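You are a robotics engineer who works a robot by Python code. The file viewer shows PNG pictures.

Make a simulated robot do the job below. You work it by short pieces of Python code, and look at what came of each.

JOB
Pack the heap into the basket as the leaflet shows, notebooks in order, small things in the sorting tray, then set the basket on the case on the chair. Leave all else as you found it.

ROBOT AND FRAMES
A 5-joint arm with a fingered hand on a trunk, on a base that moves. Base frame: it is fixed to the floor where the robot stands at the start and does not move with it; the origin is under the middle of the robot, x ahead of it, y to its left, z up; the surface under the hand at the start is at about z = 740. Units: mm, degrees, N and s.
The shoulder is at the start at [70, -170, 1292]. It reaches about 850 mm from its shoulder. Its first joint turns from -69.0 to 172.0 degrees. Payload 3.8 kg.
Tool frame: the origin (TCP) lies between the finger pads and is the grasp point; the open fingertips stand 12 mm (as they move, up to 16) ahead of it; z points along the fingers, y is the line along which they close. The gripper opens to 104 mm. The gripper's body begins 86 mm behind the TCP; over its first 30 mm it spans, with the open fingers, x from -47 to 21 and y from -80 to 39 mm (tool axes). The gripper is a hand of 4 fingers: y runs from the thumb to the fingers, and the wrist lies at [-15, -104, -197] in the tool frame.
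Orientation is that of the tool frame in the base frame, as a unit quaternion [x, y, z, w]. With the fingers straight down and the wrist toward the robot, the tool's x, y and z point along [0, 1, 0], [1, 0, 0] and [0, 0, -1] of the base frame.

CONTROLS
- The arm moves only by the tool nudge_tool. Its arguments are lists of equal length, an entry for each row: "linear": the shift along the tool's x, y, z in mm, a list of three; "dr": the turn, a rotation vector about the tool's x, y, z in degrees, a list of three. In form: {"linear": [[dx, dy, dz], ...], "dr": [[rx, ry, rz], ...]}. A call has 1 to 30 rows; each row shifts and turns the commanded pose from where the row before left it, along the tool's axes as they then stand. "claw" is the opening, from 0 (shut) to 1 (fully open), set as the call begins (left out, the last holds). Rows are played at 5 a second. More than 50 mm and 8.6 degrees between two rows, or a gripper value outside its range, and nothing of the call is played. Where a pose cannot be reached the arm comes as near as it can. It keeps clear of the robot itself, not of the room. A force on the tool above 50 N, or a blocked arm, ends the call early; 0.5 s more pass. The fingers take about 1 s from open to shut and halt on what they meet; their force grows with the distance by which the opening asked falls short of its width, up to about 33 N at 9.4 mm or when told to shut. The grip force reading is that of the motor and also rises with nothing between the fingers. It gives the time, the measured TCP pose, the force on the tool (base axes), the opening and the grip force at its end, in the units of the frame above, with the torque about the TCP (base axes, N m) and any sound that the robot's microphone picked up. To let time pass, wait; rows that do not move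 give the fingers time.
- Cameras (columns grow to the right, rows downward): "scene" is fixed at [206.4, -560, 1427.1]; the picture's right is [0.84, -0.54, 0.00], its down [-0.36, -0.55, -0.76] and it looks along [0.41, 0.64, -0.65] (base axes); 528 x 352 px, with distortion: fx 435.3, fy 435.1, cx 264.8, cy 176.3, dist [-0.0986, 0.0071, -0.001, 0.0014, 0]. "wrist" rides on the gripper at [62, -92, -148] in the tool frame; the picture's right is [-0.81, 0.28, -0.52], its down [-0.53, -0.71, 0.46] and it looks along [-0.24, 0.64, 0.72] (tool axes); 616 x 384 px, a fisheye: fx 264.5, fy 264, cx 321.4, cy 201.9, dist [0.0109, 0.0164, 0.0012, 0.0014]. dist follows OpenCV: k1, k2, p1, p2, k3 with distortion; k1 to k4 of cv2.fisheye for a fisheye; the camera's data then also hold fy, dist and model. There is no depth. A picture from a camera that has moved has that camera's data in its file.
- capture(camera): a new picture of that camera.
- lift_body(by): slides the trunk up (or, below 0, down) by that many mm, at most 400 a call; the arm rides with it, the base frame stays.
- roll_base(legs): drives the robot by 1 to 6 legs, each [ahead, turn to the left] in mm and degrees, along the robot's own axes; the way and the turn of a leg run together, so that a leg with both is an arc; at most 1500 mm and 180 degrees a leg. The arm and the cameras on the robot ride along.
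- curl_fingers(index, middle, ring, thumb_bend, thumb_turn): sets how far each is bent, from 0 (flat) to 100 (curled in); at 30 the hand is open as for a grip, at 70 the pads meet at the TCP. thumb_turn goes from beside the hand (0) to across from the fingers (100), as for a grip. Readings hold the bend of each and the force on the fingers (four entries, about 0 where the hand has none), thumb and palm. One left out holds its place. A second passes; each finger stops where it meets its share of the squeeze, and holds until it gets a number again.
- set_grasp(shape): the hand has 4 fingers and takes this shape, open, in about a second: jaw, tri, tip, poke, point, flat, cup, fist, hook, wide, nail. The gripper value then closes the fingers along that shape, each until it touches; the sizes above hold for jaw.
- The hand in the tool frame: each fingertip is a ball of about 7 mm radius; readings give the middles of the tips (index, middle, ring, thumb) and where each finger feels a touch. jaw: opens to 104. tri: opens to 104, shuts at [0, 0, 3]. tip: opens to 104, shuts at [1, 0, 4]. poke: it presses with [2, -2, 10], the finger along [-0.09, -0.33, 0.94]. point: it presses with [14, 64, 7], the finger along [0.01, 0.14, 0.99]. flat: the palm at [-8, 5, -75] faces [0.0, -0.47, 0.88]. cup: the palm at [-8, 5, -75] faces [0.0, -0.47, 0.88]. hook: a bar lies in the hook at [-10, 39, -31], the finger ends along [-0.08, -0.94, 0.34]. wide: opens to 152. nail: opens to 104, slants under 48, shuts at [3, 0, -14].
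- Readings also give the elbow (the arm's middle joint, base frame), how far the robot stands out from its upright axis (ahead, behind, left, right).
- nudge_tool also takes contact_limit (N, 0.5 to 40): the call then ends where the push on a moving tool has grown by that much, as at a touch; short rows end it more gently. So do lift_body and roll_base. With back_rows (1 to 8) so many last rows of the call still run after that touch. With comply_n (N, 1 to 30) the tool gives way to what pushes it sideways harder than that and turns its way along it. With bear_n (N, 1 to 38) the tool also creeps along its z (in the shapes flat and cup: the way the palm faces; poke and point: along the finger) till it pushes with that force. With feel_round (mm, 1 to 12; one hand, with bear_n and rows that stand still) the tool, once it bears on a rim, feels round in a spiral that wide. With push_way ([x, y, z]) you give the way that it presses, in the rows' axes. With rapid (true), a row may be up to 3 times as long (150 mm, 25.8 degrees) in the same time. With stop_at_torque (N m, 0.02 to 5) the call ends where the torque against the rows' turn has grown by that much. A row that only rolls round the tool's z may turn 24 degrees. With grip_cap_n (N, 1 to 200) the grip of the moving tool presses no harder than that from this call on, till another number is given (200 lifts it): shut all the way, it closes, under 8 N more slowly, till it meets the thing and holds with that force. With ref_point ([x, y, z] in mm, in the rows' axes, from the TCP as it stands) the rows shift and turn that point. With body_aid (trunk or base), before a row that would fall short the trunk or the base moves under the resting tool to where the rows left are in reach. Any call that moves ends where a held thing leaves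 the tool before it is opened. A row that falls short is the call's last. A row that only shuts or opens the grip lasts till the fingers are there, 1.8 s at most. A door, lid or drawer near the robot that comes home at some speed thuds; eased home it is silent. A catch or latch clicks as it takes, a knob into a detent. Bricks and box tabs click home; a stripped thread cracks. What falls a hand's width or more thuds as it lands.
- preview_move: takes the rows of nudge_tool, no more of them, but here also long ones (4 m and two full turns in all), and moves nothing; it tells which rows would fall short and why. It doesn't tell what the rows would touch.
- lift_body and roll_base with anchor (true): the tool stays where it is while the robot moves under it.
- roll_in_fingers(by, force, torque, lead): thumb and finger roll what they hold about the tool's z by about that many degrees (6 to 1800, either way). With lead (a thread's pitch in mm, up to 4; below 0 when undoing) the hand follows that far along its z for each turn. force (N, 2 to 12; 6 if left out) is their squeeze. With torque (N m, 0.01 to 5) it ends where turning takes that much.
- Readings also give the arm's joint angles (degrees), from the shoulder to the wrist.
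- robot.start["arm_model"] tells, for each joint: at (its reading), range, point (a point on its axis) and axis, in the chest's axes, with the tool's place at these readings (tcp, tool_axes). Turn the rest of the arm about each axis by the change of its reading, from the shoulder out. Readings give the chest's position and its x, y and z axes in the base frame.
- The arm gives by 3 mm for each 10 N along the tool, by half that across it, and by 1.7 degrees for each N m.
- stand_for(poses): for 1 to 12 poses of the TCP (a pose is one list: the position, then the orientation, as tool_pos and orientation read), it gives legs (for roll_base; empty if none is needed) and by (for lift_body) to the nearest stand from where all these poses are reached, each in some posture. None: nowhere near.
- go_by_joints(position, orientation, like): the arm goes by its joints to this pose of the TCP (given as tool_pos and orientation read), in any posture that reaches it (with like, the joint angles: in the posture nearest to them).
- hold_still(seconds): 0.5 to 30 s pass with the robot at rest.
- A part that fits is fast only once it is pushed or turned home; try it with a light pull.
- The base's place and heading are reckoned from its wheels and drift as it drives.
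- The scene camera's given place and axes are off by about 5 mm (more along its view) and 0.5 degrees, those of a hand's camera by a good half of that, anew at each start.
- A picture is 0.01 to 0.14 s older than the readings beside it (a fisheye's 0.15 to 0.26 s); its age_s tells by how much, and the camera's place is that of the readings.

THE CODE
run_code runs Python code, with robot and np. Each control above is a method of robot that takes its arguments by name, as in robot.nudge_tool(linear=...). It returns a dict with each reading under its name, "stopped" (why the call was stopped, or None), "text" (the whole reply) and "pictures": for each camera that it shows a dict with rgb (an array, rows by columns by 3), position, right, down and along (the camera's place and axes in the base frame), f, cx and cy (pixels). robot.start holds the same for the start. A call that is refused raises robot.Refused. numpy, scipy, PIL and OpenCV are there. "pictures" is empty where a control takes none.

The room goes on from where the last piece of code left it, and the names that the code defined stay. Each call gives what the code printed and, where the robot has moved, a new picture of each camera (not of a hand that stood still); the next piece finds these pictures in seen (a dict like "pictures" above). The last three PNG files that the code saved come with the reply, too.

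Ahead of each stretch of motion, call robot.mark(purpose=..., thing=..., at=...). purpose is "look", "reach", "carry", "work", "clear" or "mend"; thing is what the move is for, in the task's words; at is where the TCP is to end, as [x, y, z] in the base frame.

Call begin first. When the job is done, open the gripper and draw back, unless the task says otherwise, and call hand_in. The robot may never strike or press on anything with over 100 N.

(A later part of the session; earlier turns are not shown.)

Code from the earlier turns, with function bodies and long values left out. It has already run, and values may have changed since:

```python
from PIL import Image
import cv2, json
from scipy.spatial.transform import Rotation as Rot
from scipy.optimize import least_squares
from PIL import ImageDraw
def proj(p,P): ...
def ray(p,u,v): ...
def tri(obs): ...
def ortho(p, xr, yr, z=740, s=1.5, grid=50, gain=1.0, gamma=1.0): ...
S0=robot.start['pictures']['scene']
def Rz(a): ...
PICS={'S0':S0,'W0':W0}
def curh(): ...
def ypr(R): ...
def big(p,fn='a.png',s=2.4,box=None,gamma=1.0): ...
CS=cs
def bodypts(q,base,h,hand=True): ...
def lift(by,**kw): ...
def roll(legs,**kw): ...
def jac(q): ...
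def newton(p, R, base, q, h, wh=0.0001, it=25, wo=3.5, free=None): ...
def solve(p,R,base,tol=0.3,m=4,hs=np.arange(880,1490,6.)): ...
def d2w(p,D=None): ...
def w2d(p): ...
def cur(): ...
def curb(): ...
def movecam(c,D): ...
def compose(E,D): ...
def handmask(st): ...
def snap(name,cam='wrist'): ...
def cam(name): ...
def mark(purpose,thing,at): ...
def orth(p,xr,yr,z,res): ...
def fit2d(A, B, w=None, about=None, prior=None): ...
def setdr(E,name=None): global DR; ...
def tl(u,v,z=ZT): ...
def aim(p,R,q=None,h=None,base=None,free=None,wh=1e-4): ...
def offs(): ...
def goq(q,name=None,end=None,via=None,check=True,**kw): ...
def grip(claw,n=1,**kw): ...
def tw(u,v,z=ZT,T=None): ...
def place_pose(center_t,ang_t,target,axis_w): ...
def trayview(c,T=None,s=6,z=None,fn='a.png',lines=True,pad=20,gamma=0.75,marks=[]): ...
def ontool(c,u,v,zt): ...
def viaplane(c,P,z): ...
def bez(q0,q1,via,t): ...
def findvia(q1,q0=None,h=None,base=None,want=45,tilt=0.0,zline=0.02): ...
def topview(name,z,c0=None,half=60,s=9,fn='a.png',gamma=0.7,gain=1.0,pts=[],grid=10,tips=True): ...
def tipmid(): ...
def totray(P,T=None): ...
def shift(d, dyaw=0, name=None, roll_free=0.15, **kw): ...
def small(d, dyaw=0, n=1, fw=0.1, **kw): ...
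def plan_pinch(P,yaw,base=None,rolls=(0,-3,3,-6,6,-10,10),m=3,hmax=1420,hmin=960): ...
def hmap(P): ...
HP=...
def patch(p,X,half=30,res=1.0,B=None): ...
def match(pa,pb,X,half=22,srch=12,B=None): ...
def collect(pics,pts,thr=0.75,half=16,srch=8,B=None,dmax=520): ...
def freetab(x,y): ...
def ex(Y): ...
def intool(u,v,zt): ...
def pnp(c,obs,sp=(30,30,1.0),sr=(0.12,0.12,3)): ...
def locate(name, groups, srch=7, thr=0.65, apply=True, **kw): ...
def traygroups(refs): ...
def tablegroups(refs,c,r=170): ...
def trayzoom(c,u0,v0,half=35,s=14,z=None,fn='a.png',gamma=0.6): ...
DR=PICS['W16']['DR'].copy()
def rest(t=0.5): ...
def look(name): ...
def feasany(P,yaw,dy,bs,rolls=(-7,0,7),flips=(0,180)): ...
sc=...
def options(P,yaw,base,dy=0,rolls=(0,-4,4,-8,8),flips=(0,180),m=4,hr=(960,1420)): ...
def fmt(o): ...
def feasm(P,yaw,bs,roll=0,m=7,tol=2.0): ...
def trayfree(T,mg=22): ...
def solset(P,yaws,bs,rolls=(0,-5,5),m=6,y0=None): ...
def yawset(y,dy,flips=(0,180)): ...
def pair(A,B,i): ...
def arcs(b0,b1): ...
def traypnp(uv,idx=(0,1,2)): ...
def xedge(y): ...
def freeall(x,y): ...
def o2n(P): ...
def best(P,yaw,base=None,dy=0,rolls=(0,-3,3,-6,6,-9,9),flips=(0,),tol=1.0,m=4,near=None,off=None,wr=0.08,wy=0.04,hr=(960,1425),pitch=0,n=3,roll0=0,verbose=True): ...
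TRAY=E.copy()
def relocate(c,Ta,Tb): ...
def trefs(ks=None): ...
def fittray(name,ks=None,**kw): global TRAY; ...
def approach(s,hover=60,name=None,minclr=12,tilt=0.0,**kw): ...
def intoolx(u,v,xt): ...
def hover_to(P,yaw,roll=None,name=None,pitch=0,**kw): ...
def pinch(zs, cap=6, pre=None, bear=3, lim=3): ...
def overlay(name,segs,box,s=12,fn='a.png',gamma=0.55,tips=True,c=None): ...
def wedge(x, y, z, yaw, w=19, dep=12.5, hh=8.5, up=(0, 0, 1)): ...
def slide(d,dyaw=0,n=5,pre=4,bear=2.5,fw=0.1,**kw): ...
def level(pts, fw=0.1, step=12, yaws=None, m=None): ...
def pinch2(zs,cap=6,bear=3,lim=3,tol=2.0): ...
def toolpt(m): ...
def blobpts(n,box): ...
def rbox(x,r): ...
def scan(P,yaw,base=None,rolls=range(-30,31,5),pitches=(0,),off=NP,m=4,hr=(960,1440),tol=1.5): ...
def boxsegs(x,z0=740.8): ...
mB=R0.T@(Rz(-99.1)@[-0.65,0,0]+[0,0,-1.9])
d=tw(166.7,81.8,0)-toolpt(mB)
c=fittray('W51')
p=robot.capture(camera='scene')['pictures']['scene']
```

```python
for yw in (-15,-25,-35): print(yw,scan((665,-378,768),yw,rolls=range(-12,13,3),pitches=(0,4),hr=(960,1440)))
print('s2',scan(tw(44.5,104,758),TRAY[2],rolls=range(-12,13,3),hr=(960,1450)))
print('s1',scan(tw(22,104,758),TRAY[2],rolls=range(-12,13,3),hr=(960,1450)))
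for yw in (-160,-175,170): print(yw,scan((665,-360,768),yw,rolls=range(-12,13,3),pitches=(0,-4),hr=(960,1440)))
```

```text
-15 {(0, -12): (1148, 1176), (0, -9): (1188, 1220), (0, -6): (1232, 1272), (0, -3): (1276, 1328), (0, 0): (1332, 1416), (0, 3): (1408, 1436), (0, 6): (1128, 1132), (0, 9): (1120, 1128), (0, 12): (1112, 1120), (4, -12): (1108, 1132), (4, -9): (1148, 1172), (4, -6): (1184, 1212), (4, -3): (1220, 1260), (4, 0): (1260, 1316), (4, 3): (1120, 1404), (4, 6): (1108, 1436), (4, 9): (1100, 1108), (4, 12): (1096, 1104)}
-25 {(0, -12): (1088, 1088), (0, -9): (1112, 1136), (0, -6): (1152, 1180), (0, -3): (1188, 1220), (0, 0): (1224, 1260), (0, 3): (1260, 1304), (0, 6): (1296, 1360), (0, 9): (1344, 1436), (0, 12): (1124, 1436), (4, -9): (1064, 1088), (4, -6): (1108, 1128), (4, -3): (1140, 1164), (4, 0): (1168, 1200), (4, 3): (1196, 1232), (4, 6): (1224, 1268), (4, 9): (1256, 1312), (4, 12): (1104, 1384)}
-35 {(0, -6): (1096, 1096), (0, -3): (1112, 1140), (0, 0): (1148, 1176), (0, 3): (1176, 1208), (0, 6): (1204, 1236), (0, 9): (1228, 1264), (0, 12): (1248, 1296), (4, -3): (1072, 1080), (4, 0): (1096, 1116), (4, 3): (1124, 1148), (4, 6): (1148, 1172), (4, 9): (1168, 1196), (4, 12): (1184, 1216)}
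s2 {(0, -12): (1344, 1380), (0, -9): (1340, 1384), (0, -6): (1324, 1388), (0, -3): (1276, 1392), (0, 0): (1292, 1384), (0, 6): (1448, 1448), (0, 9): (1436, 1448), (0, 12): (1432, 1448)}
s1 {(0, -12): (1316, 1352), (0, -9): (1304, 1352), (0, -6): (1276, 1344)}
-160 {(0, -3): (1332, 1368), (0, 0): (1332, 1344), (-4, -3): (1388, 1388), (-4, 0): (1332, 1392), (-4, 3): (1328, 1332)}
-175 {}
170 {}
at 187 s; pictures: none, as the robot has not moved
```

```python
S=best((663,-380,770),-22,rolls=(0,-1,1),pitch=4);s=S[0]
mark('reach','binder clip',s['p'])
via,c=findvia(s['q'])
goq(s['q'],via=via,claw=0.28,grip_cap_n=6);snap('W52a')
if abs(s['h']+55-curh())>10: lift(s['h']+55-curh())
look('W52');p=robot.capture(camera='scene')['pictures']['scene'];PICS['S52']=p
big(cam('W52'),'a.png',s=2.2,gamma=0.8)
topview('W52',765,half=50,s=11,fn='b.png',gamma=0.8,grid=5)
```

```text
1.4 yaw -22(+0) roll 1 h 1224 m 27 q [-15, 30, 116, -68, 49] err 0.0
via [-0.9 12.4  5.6 -1.   0.3] clear [35, 35, 36, -41, -37, -12, 46, 48, 51, 54, 56, 59, 62, 66, 71] tilt 12.7
t 189.9 p [ 663.4 -383.7  852.5] ypr [-22.    3.9   0.9] q [-15.3  30.1 116.3 -68.5  49.1] h 1320.6 base [ 199.6 -122.9   10.1] F [-0.6, 0.1, 0.2] M [0.0, -0.01, 0.01] w 29.3 gf 0.0 ff [0.0, 0.0, 0.0, 0.0, 0.0, 0.0] stop None
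    ["joints allow a turn about the tool's z of: [0.0, 0.0]"]
t 191.0 p [ 663.4 -382.3  810.8] ypr [-22.    3.8   1.1] q [-15.4  30.  116.4 -68.4  49.1] h 1278.5 base [ 200.5 -123.1   10.1] F [-0.2, 0.3, -0.2] M [0.05, 0.01, 0.01] w 29.3 gf 0.0 ff [0.0, 0.0, 0.0, 0.0, 0.1, 0.1] stop None
tips [ 683.5 -388.6  825.6] [ 643.  -372.3  824.1] mid [ 663.3 -380.4  824.8]
at 191 s; pictures: scene, wrist, a.png, b.png
```

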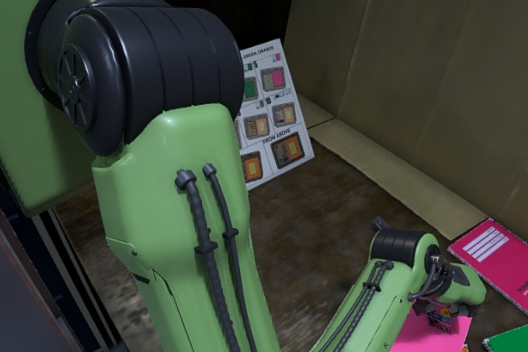

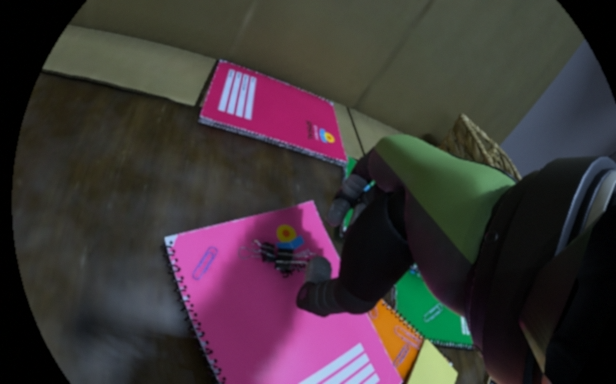

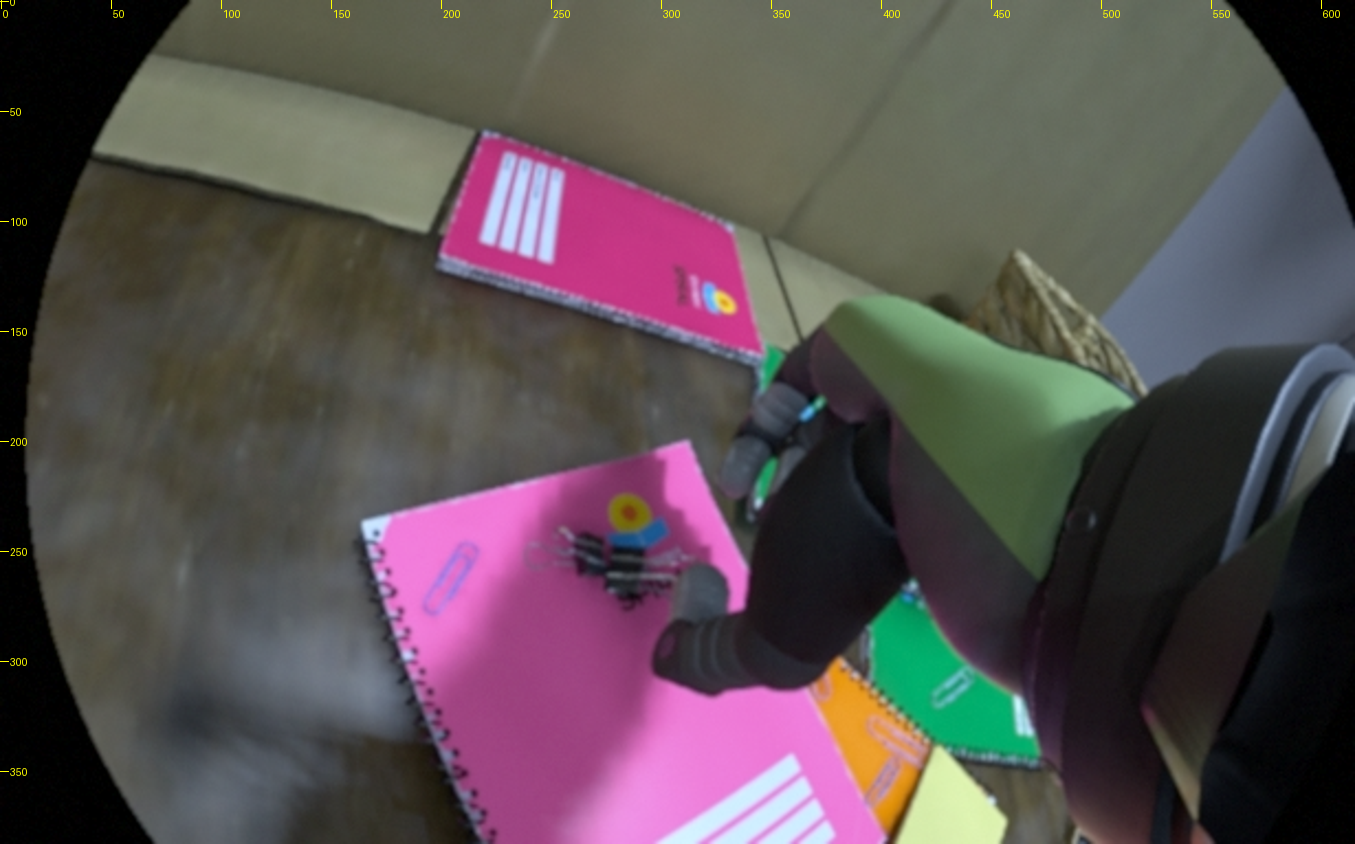

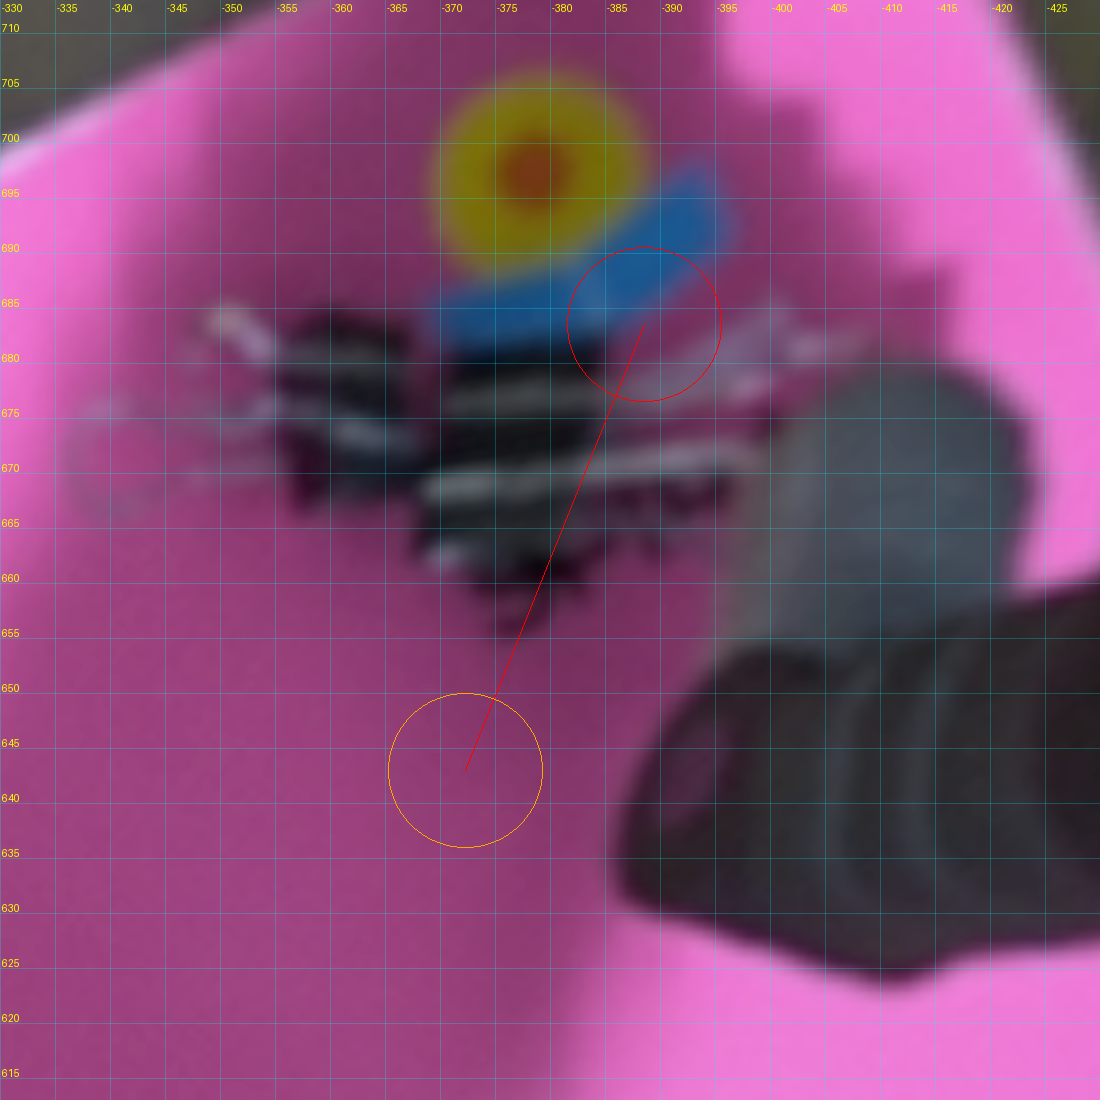

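```python
c=cam('W52');ca=cam('W52a')
print(proj(c,[951.5,-714.1,876]))
big(c,'a.png',s=5,box=(150,180,420,384),gamma=0.8)
big(ca,'b.png',s=5,box=(150,190,420,384),gamma=0.8)
big(c,'c.png',s=8,box=(420,90,540,190),gamma=0.8)
qa=np.array([-49.,68.3,59.3,0.3,128.2]);
for t in np.linspace(0,0.5,8):
    Pp=bodypts(bez(qa,s['q'],via,t),curb(),1322);i=(Pp[:,2]-hmap(Pp)).argmin();print(round(t,2),Pp[i],i)
```

```text
[466.9 121.7]
0.0 [ 486.1 -758.7  820.9] 1
0.07 [ 516.4 -735.4  820.9] 1
0.14 [ 625.7 -771.1  877.4] 5
0.21 [ 628.8 -747.5  833.6] 3
0.29 [ 648.9 -718.9  838.5] 3
0.36 [ 642.3 -716.3  862.8] 4
0.43 [ 602.8 -613.7  832. ] 1
0.5 [ 610.4 -588.5  834.9] 1
at 191 s; pictures: a.png, b.png, c.png
```

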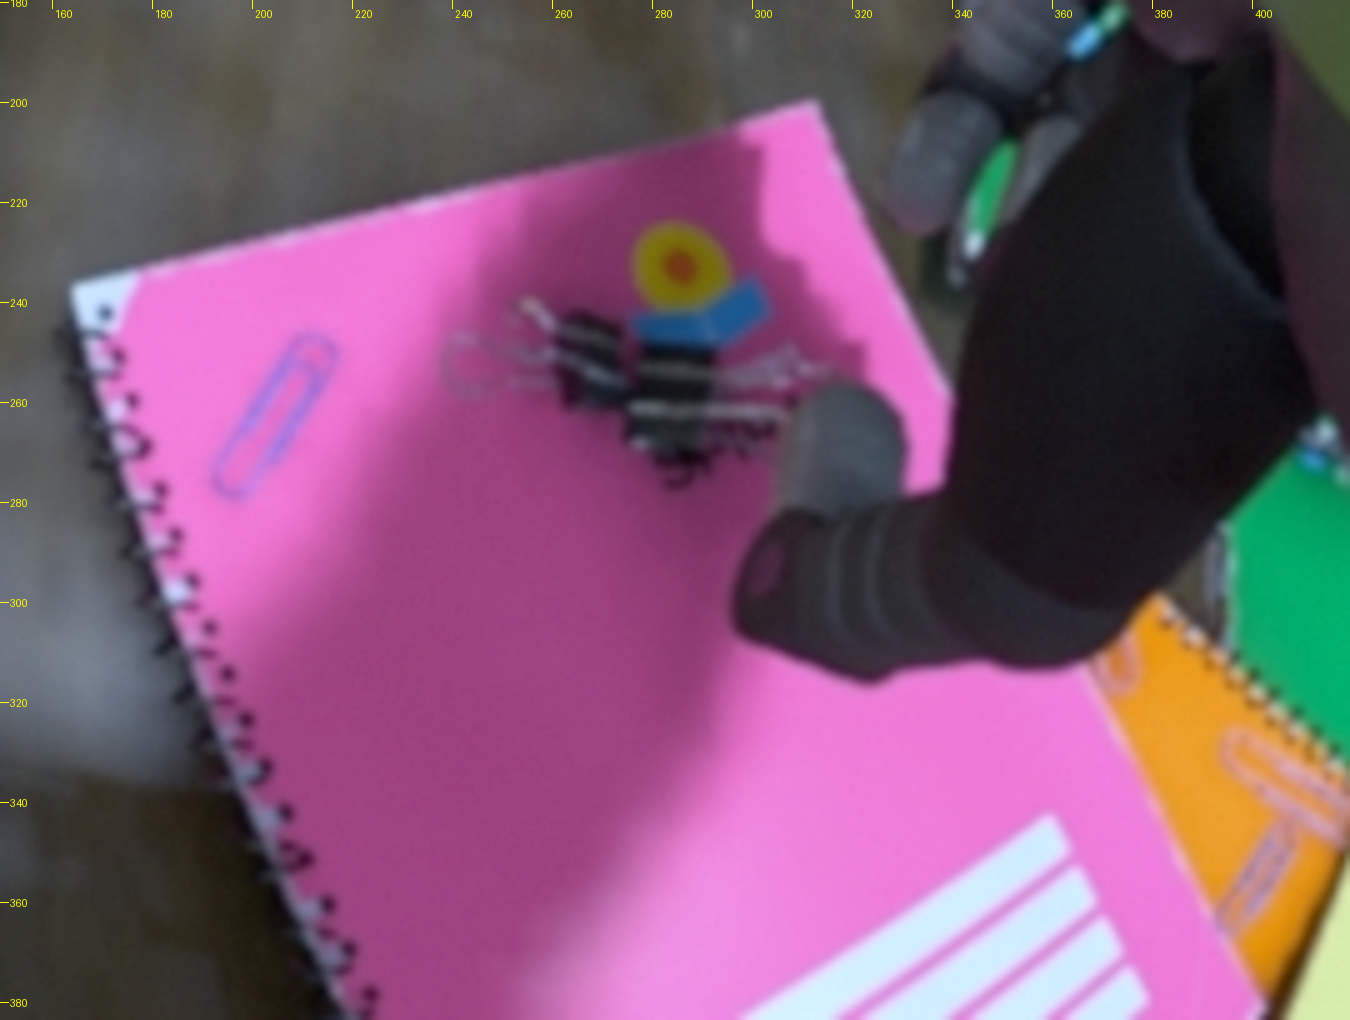

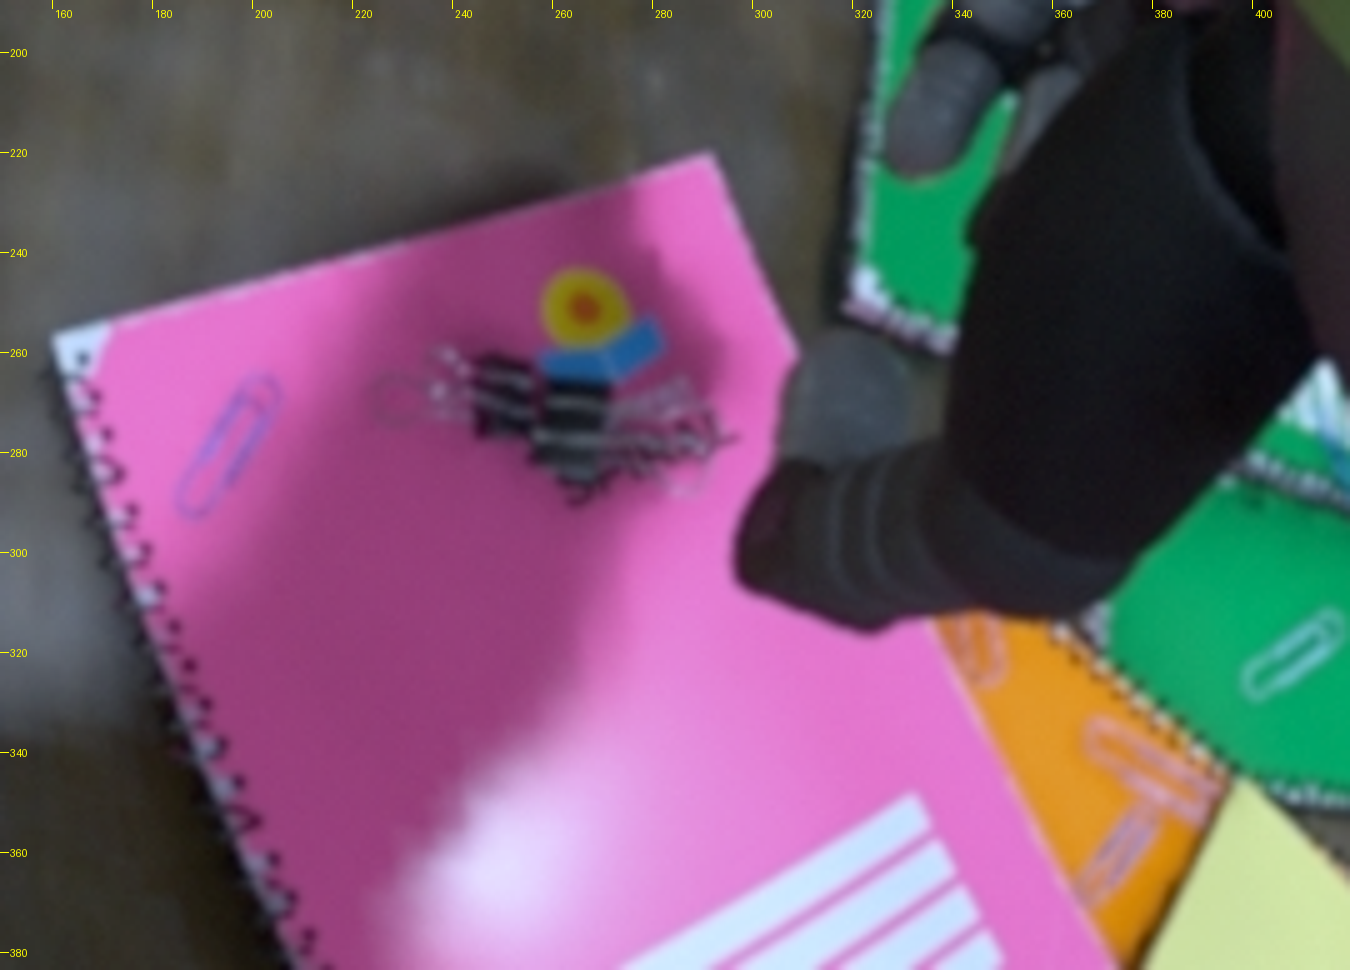

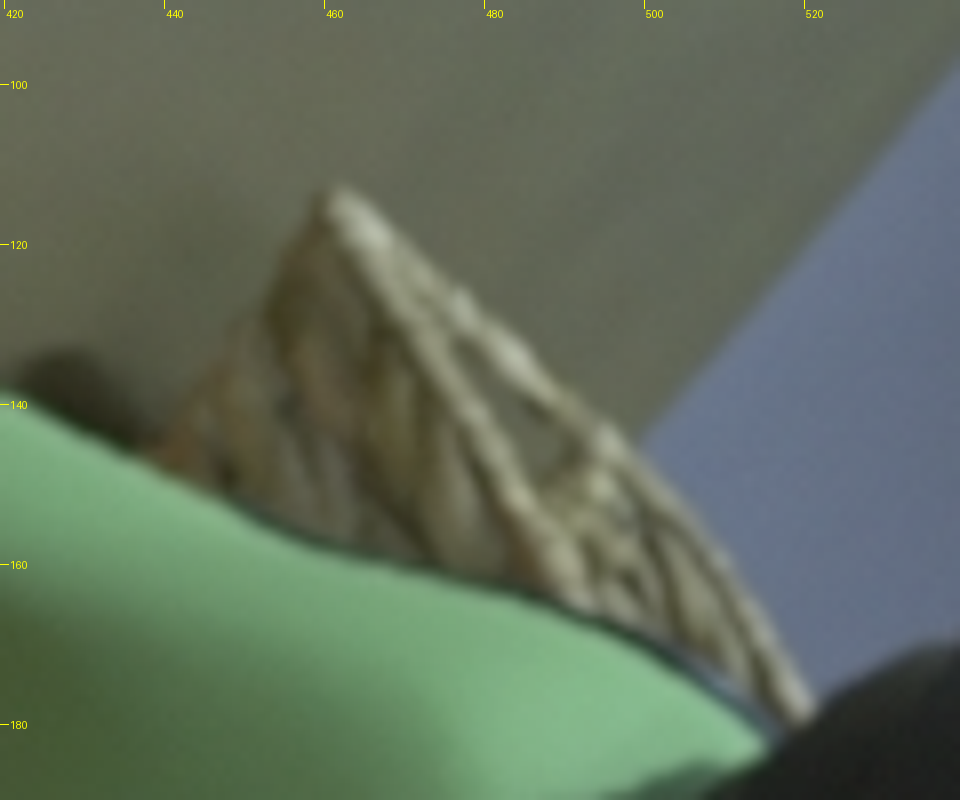

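```python
print(HP[:10])
print('far-left rim',tri([(cam('W34'),386.5,35.5),(cam('W32'),398,38),(c,462.5,115.3)]))
for nm,a,b in (('FL',(163.6,236.6),(159.8,256.4)),('FR',(312.8,199),(292,219.3)),('sun',(285.3,232.7),(266.4,251.2)),('label',(360,342),(333,348)),('label2',(379.6,380),(350.5,381.5))):
    print(nm,tri([(c,*a),(ca,*b)]))
big(PICS['S52'],'a.png',s=9,box=(380,270,500,352),gamma=0.8)
for k in ('SC','SCAL','sc','scam','CS'): print(k,k in globals())
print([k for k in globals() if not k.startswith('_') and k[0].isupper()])
```

```text
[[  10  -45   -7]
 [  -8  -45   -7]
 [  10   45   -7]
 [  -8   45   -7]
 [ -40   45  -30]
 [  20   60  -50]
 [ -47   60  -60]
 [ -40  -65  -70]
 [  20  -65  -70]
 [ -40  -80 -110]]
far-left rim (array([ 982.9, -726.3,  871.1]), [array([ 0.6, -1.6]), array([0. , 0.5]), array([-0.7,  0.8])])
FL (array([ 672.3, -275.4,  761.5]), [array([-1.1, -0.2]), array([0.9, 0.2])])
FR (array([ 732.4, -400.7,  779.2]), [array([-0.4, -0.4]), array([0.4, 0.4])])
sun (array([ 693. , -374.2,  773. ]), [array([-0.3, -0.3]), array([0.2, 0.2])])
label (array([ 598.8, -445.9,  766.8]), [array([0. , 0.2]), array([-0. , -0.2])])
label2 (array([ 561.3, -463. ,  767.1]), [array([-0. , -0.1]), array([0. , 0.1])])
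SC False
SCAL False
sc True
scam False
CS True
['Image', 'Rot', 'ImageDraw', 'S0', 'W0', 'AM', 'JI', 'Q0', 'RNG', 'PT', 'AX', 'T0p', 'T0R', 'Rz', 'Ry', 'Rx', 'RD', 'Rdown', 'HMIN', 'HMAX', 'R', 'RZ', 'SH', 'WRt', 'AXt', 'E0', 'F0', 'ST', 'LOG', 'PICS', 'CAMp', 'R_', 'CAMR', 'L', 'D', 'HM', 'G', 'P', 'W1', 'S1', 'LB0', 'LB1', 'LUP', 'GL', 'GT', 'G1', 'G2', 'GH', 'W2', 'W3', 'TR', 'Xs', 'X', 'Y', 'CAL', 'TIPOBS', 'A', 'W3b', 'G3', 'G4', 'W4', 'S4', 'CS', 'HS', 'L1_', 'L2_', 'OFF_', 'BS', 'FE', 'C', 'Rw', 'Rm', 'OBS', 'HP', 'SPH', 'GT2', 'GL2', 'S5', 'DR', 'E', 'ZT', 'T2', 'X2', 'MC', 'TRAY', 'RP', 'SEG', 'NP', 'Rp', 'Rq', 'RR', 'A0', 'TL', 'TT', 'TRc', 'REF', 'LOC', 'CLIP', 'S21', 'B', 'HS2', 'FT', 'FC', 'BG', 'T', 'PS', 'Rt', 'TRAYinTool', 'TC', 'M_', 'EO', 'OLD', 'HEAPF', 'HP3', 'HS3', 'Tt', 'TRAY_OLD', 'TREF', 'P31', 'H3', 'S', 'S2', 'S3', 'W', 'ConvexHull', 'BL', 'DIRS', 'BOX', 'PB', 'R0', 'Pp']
at 191 s; pictures: a.png
```

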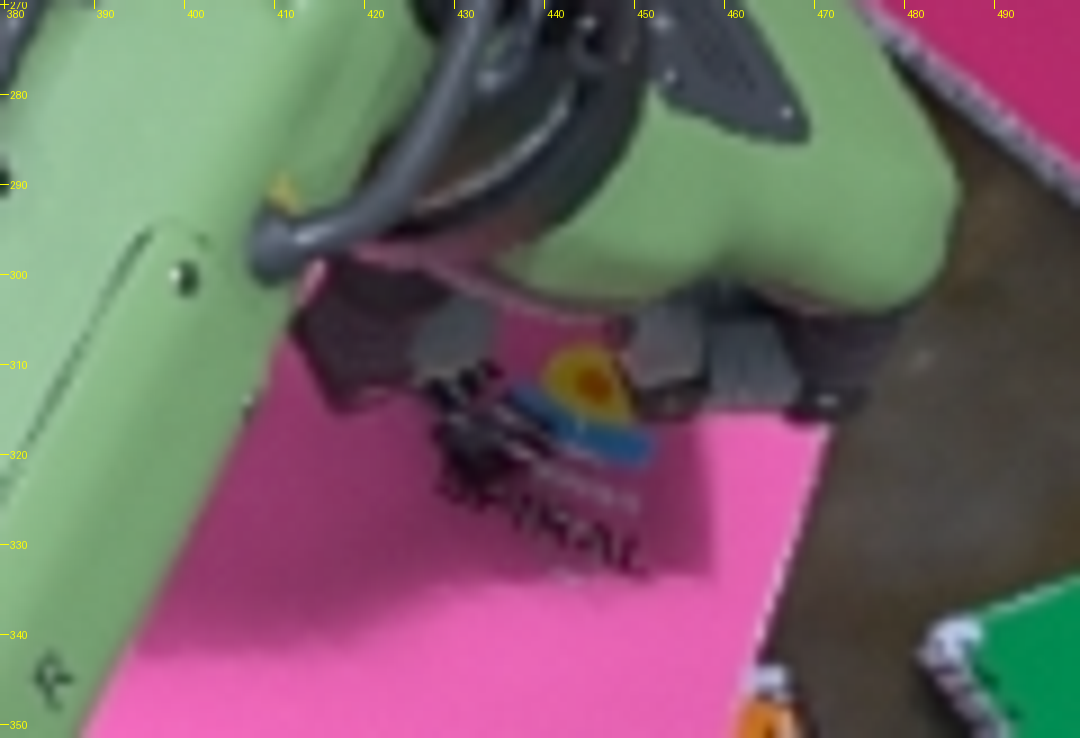

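```python
print(type(sc),type(CS),CS if not isinstance(CS,dict) else list(CS.keys()))
sp=dict(PICS['S51'])
for k in ('position','right','down','along'): sp[k]=np.array(sp[k],float)
print(sp['position'],S0['position'])
big(cam('W52'),'a.png',s=6,box=(185,45,365,180),gamma=0.8)
big(sp,'b.png',s=9,box=(430,200,528,300),gamma=0.8)
for nm,a,b in (('FL',(163.6,236.6),(395.5,280.4)),('FR',(312.8,199),(473.8,310.5)),('sun',(285.3,232.7),(445.4,312.2))):
    print(nm,tri([(c,*a),(sp,*b)]))
print('green',tri([(ca,320.5,246),(sp,484,340)]))
```

```text
<class 'numpy.ndarray'> <class 'dict'> ['W0', 'W1', 'W2', 'W3', 'W4']
[ 206.4 -560.  1427.1] [ 206.4 -560.  1427.1]
FL (array([ 692.6, -275.6,  722.4]), [array([ 2.4, -2.5]), array([-1.7,  0.3])])
FR (array([ 748.9, -416.3,  753.4]), [array([-0.8,  3. ]), array([ 1.3, -1.4])])
sun (array([ 707.5, -387.2,  744.5]), [array([-0.7,  1.5]), array([ 0.7, -0.5])])
green (array([ 728.6, -462.2,  734.5]), [array([-0.8,  1.7]), array([ 1.2, -0.8])])
at 191 s; pictures: a.png, b.png
```

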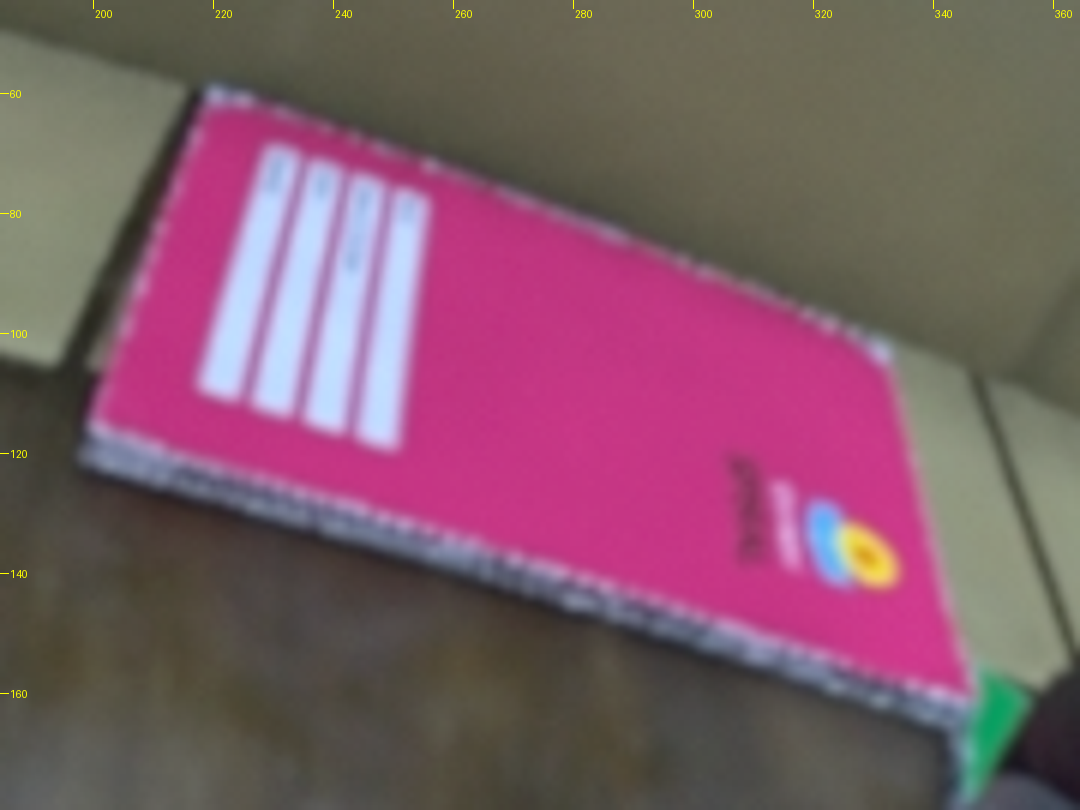

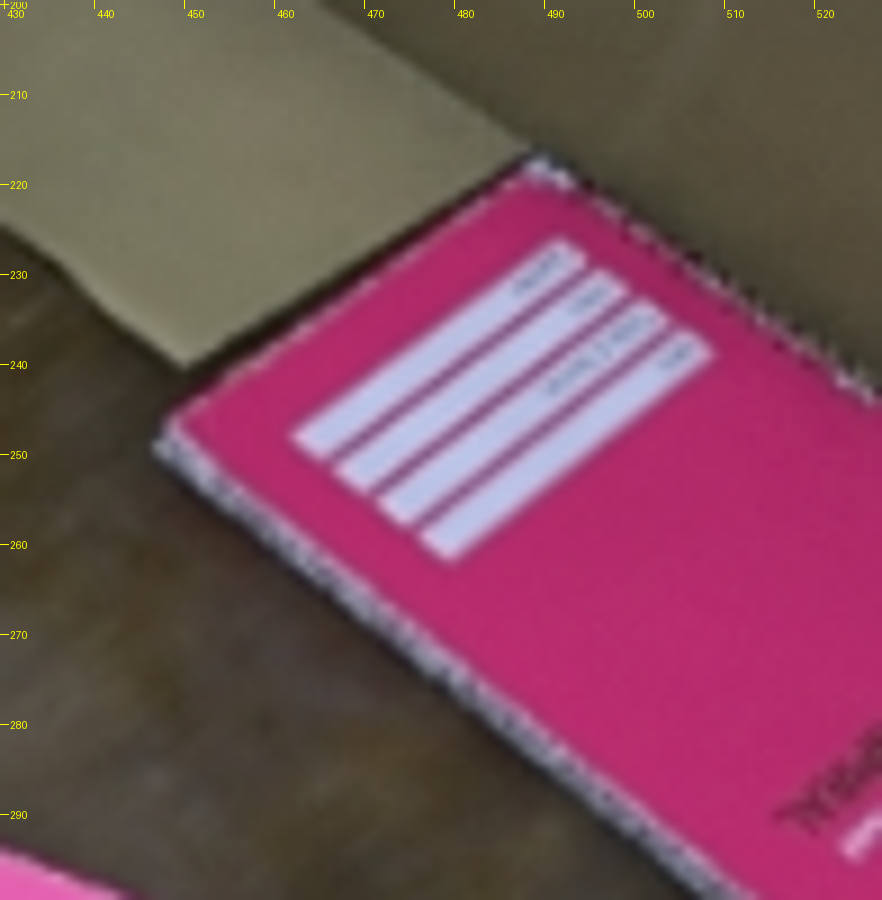

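```python
def planeview(c,o,ex,ey,xr,yr,s=5,fn='a.png',gamma=0.8,grid=10):
    u=np.arange(xr[0],xr[1],1/s);v=np.arange(yr[1],yr[0],-1/s)
    P=np.array(o)+u[None,:,None]*np.array(ex)+v[:,None,None]*np.array(ey)
    uv=proj(c,P).astype(np.float32);im=Image.fromarray((255*(cv2.remap(c['rgb'],uv[...,0],uv[...,1],cv2.INTER_CUBIC)/255.)**gamma).astype(np.uint8));d=ImageDraw.Draw(im,'RGBA')
    if grid:
        for a in range(int(np.ceil(xr[0]/grid))*grid,int(xr[1]),grid): x=(a-xr[0])*s;d.line([(x,0),(x,im.height)],fill=(0,255,255,50));d.text((x+2,2),str(a),fill='yellow')
        for a in range(int(np.ceil(yr[0]/grid))*grid,int(yr[1]),grid): y=(yr[1]-a)*s;d.line([(0,y),(im.width,y)],fill=(0,255,255,50));d.text((2,y-11),str(a),fill='yellow')
    if fn: im.save(fn)
    return im
big(cam('W34'),'a.png',s=6,box=(125,65,350,235),gamma=0.8)
big(cam('W39'),'b.png',s=4.5,box=(10,45,320,225),gamma=0.8)
big(cam('W41'),'c.png',s=4.5,box=(20,0,320,175),gamma=0.8)
```

```text
at 191 s; pictures: a.png, b.png, c.png
```

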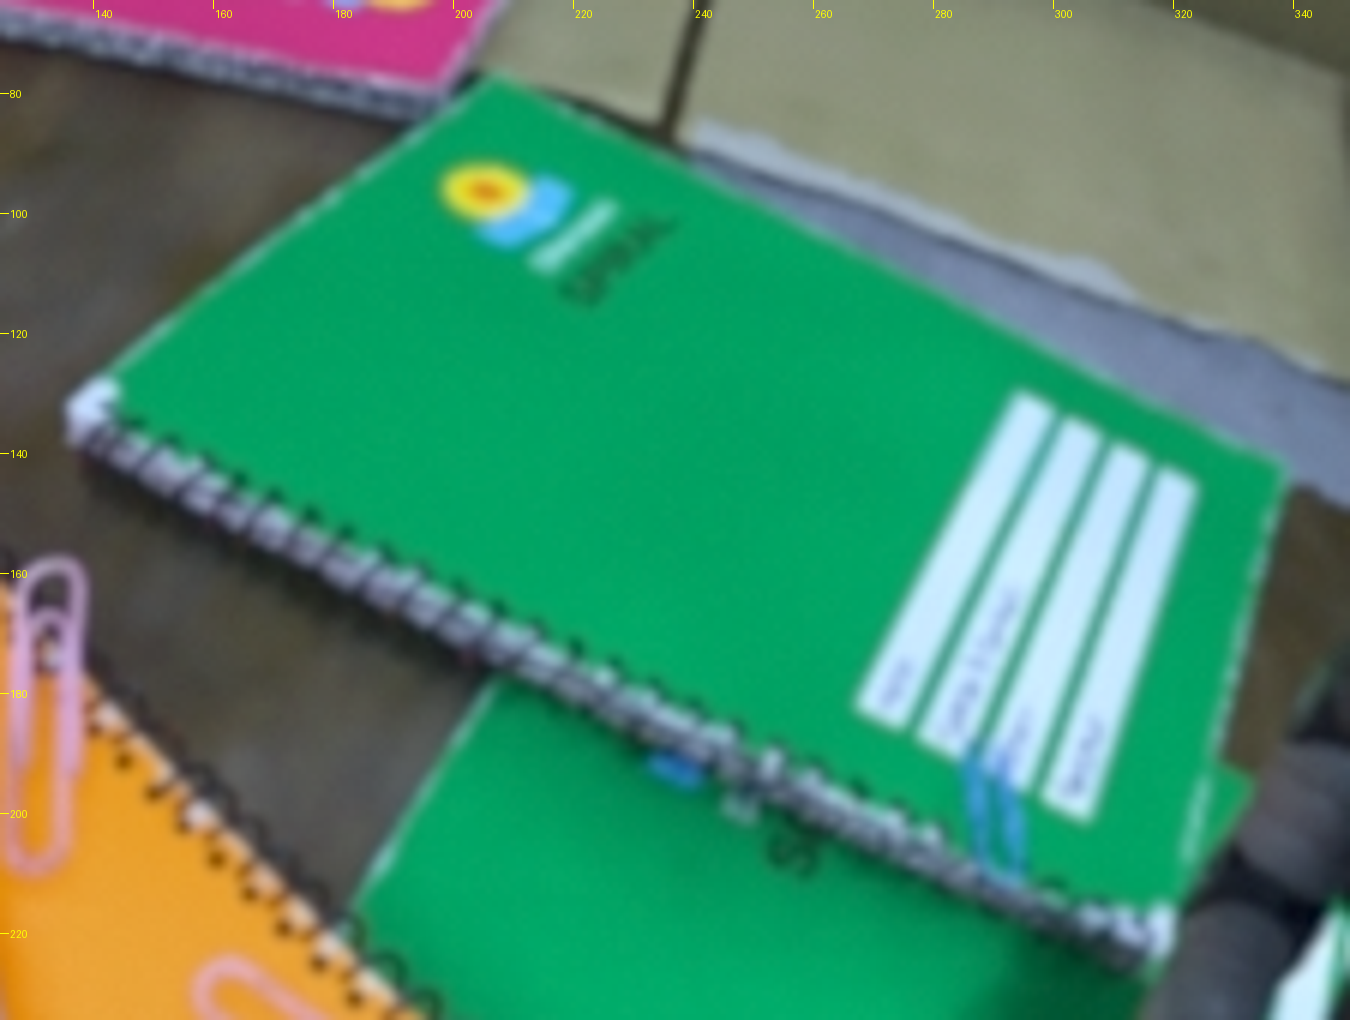

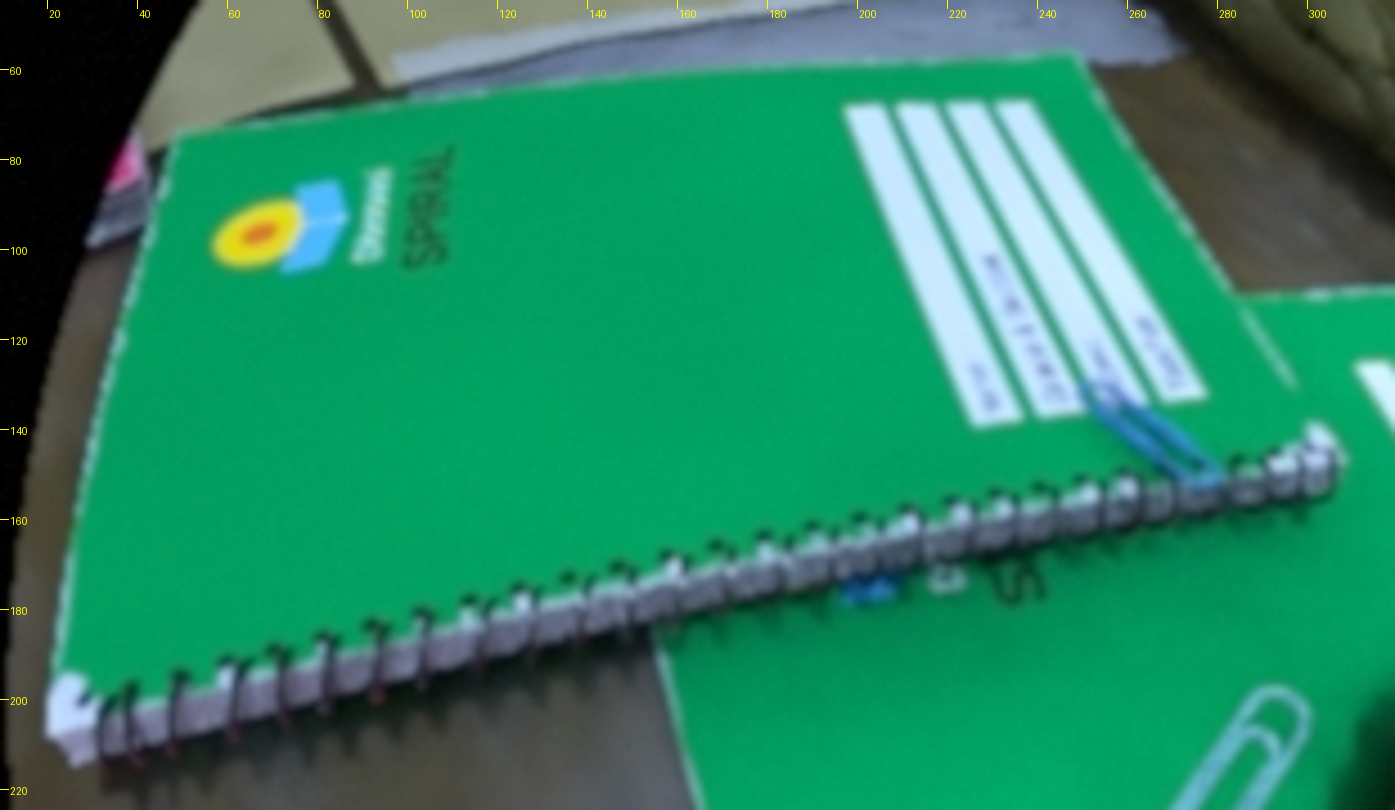

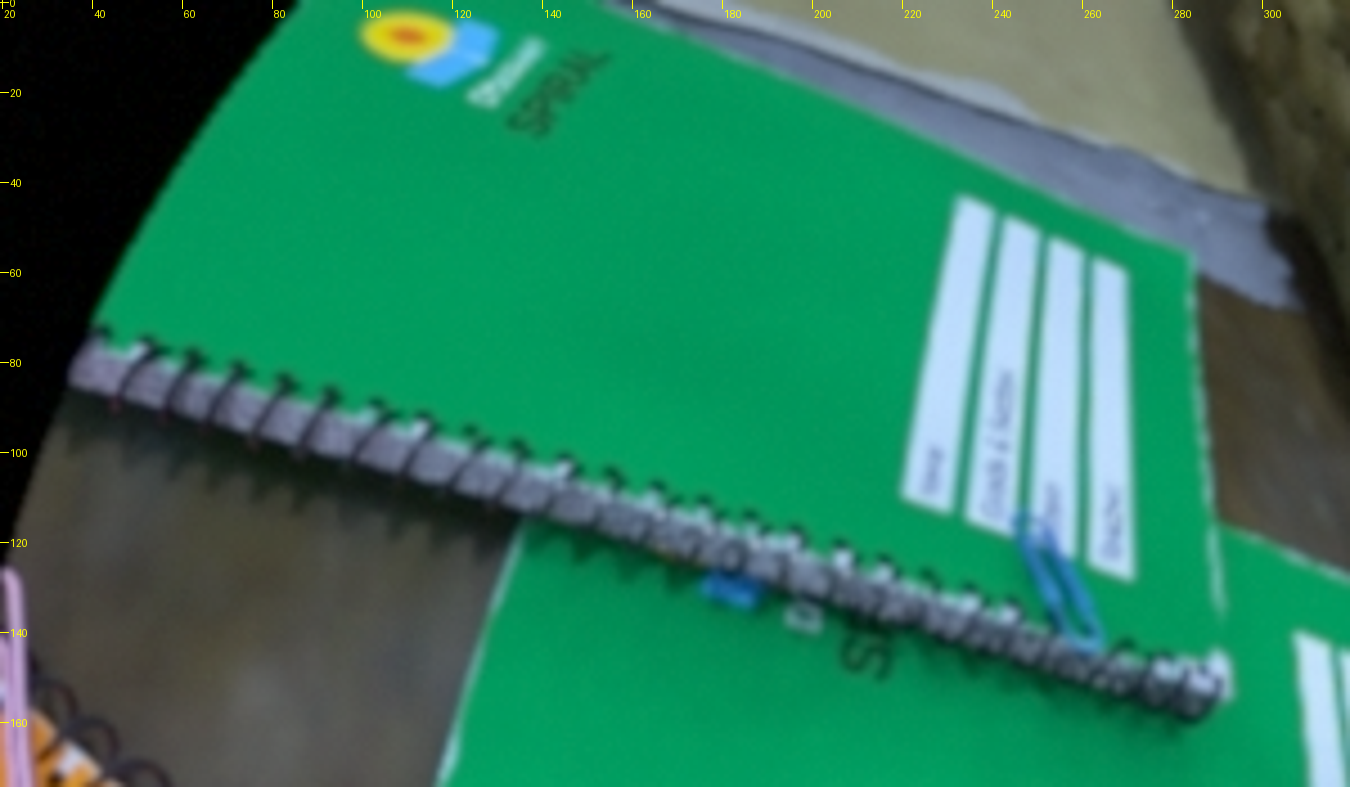

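```python
GO={'W34':dict(TL=(135,132.5),TR=(207,76.3),BR=(339.3,142),BL=(319.5,222),sun=(205.5,96.3),L1=(266.5,182.3),L2=(294.3,129),L3=(324.5,145),L4=(305.8,201.8)),
'W39':dict(TL=(20,207.5),TR=(48.5,73.3),BR=(249,55.8),BL=(307.5,146),sun=(67,96.3),L1=(225.7,139.8),L2=(196.8,67.8),L3=(238.3,66.5),L4=(278,132.8)),
'W41':dict(BR=(284.8,55.3),BL=(292.5,152),sun=(110,7.3),L1=(219.5,109.8),L2=(232.8,42),L3=(270.3,59.5),L4=(271.6,128.7))}
def tmpl(t): Wd,Ln,sx,sy,l0,l1,b0,b1=t;return dict(TL=(0,Ln),TR=(Wd,Ln),BR=(Wd,0),BL=(0,0),sun=(sx,sy),L1=(l0,b1),L2=(l1,b1),L3=(l1,b0),L4=(l0,b0))
def npose(x): return np.array(x[:3]),Rot.from_rotvec(np.radians([x[4],x[5],0])).as_matrix()@Rz(x[3])
def npt(x,uv,dz=0): o,R=npose(x);return o+R@[uv[0],uv[1],dz]
def f(x):
    T=tmpl(x[6:14]);out=[]
    for k,n in enumerate(GO):
        d=x[14+3*k:17+3*k];out+=[(proj(cam(n),npt(x,T[key])+d)-uv)*(0.4 if key=='BL' else 1) for key,uv in GO[n].items()];out.append(d*0.7)
    return np.concatenate(out)
r=least_squares(f,np.r_[662,-645,758,-16,0,3,148,210,112,185,24,124,15,55,np.zeros(9)],loss='soft_l1');print(r.x,np.abs(r.fun).mean())
TM=tmpl(r.x[6:14]);NB={'g1':r.x[:6]}
for k in ('TL','TR','BR','BL'): print(k,npt(r.x,TM[k]))
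```

```text
[ 662.4 -651.2  759.2  -14.5    0.7    3.6  145.7  206.5  101.2  181.8   18.   121.2   19.    62.7   -0.    -0.5   -0.4   -0.1    0.9   -0.     0.1   -0.3    0.4] 0.20147175976347512
TL [ 714.1 -451.2  758.5]
TR [ 854.8 -487.6  749.2]
BR [ 803.1 -687.6  749.9]
BL [ 662.4 -651.2  759.2]
at 191 s; pictures: none, as the robot has not moved
```

```python
def onnb(c,x,u,v,dz=0):
    o,R=npose(x);d=R.T@ray(c,u,v);a=R.T@(c['position']-o);return (a+d*(dz-a[2])/d[2])[:2]
def fitnb(c,x0,pts={},edges=[],prior=None):
    # edges: (side, u, v), side in L R T B
    W_,L_=TM['TR']
    def f(x):
        out=[proj(c,npt(x,TM[k]))-uv for k,uv in pts.items()]
        for sd,u,v in edges:
            a=onnb(c,x,u,v);out.append([1.2*{'L':a[0],'R':a[0]-W_,'T':a[1]-L_,'B':a[1]}[sd]])
        if prior is not None: out.append((np.array(x)-x0)*prior)
        return np.concatenate(out)
    r=least_squares(f,x0,loss='soft_l1');print('pose',r.x,'res',np.round(r.fun,1));print({k:npt(r.x,TM[k]).round(1).tolist() for k in ('TL','TR','BR','BL')});return r.x
c=cam('W52')
x=fitnb(c,[490,-380,750,-62,0,0],dict(TL=(163.6,236.6),TR=(312.8,199)),[('L',218,384),('L',196.5,332),('R',403,380),('R',367,314),('R',340.3,258)])
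print([onnb(c,x,*uv) for uv in ((285.3,232.7),(360,342),(379.6,380))],TM)
x=fitnb(c,[490,-380,750,-62,0,0],dict(TL=(163.6,236.6),TR=(312.8,199),sun=(285.3,232.7),L2=(360,342),L3=(379.6,380)),[('L',218,384),('L',196.5,332),('R',403,380),('R',367,314),('R',340.3,258)])
```

```text
pose [ 491.2 -365.3  746.3  -64.4   -6.1   -4.2] res [ 0.3 -0.1 -1.3  0.4 -0.5  1.   0.9 -2.1 -0.4]
{'TL': [677.4, -275.8, 750.4], 'TR': [739.6, -406.2, 768.8], 'BR': [553.5, -495.7, 764.8], 'BL': [491.2, -365.3, 746.3]}
[array([103.2, 181.2]), array([123.2,  61.5]), array([123.1,  18.6])] {'TL': (0, np.float64(206.549184667984)), 'TR': (np.float64(145.67776612075767), np.float64(206.549184667984)), 'BR': (np.float64(145.67776612075767), 0), 'BL': (0, 0), 'sun': (np.float64(101.18377047091901), np.float64(181.80126568066098)), 'L1': (np.float64(17.95397776687341), np.float64(62.69044386496761)), 'L2': (np.float64(121.1956763782687), np.float64(62.69044386496761)), 'L3': (np.float64(121.1956763782687), np.float64(19.03131623887278)), 'L4': (np.float64(17.95397776687341), np.float64(19.03131623887278))}
pose [ 489.2 -368.4  750.9  -63.4   -3.1   -4. ] res [-0.3 -0.2 -0.9  0.5 -0.6  0.2 -0.6  0.3 -0.3  0.4 -2.   0.2  0.4 -2.8 -0.9]
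{'TL': [673.7, -275.9, 758.8], 'TR': [738.4, -405.9, 770.2], 'BR': [553.9, -498.4, 762.3], 'BL': [489.2, -368.4, 750.9]}
at 191 s; pictures: none, as the robot has not moved
```

```python
nP=np.array([-0.072,0.08,1])
overlay('W52',wedge(669.8,-381.8,764.5,-10.7,up=nP)+wedge(676.5,-356.7,763,188,w=16,dep=10.5,hh=7,up=nP),(240,220,330,290),fn='b.png',gamma=0.7)
P=np.array([670.5,-377.7,771.5])
mark('reach','binder clip',P-[0,0,14])
hover_to(P,-11,roll=-2,pitch=5.3,claw=0.28)
lift(771.5+15-tipmid()[2]);look('W53');print(tipmid())
overlay('W53',wedge(669.8,-381.8,764.5,-10.7,up=nP)+wedge(676.5,-356.7,763,188,w=16,dep=10.5,hh=7,up=nP),(255,200,345,290),gamma=0.7)
```

```text
hover_to q [-15.1  27.9 111.1 -59.8  36.3] h 1249 ypr [-11.1   5.4  -3.8] tips 29.2 above
t 192.3 p [ 672.9 -380.5  785.9] ypr [-10.9   5.6  -3.7] q [-15.1  28.  110.7 -59.3  36.3] h 1278.6 base [ 200.7 -123.1   10.1] F [-0.1, -0.6, -0.1] M [0.05, 0.0, -0.01] w 29.3 gf 0.0 ff [0.0, 0.0, 0.0, 0.1, 0.0, 0.0] stop None
    ["joints allow a turn about the tool's z of: [0.0, 0.0]"]
t 193.1 p [ 672.6 -382.2  774.1] ypr [-10.9   5.6  -3.7] q [-15.   28.  110.8 -59.4  36.4] h 1265.6 base [ 200.1 -122.6   10.1] F [0.0, 0.5, 0.6] M [0.01, 0.02, -0.02] w 29.3 gf 0.1 ff [0.0, 0.0, 0.0, 0.0, 0.0, 0.0] stop None
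[ 672.  -379.   788.1]
at 194 s; pictures: scene, wrist, b.png, a.png
```

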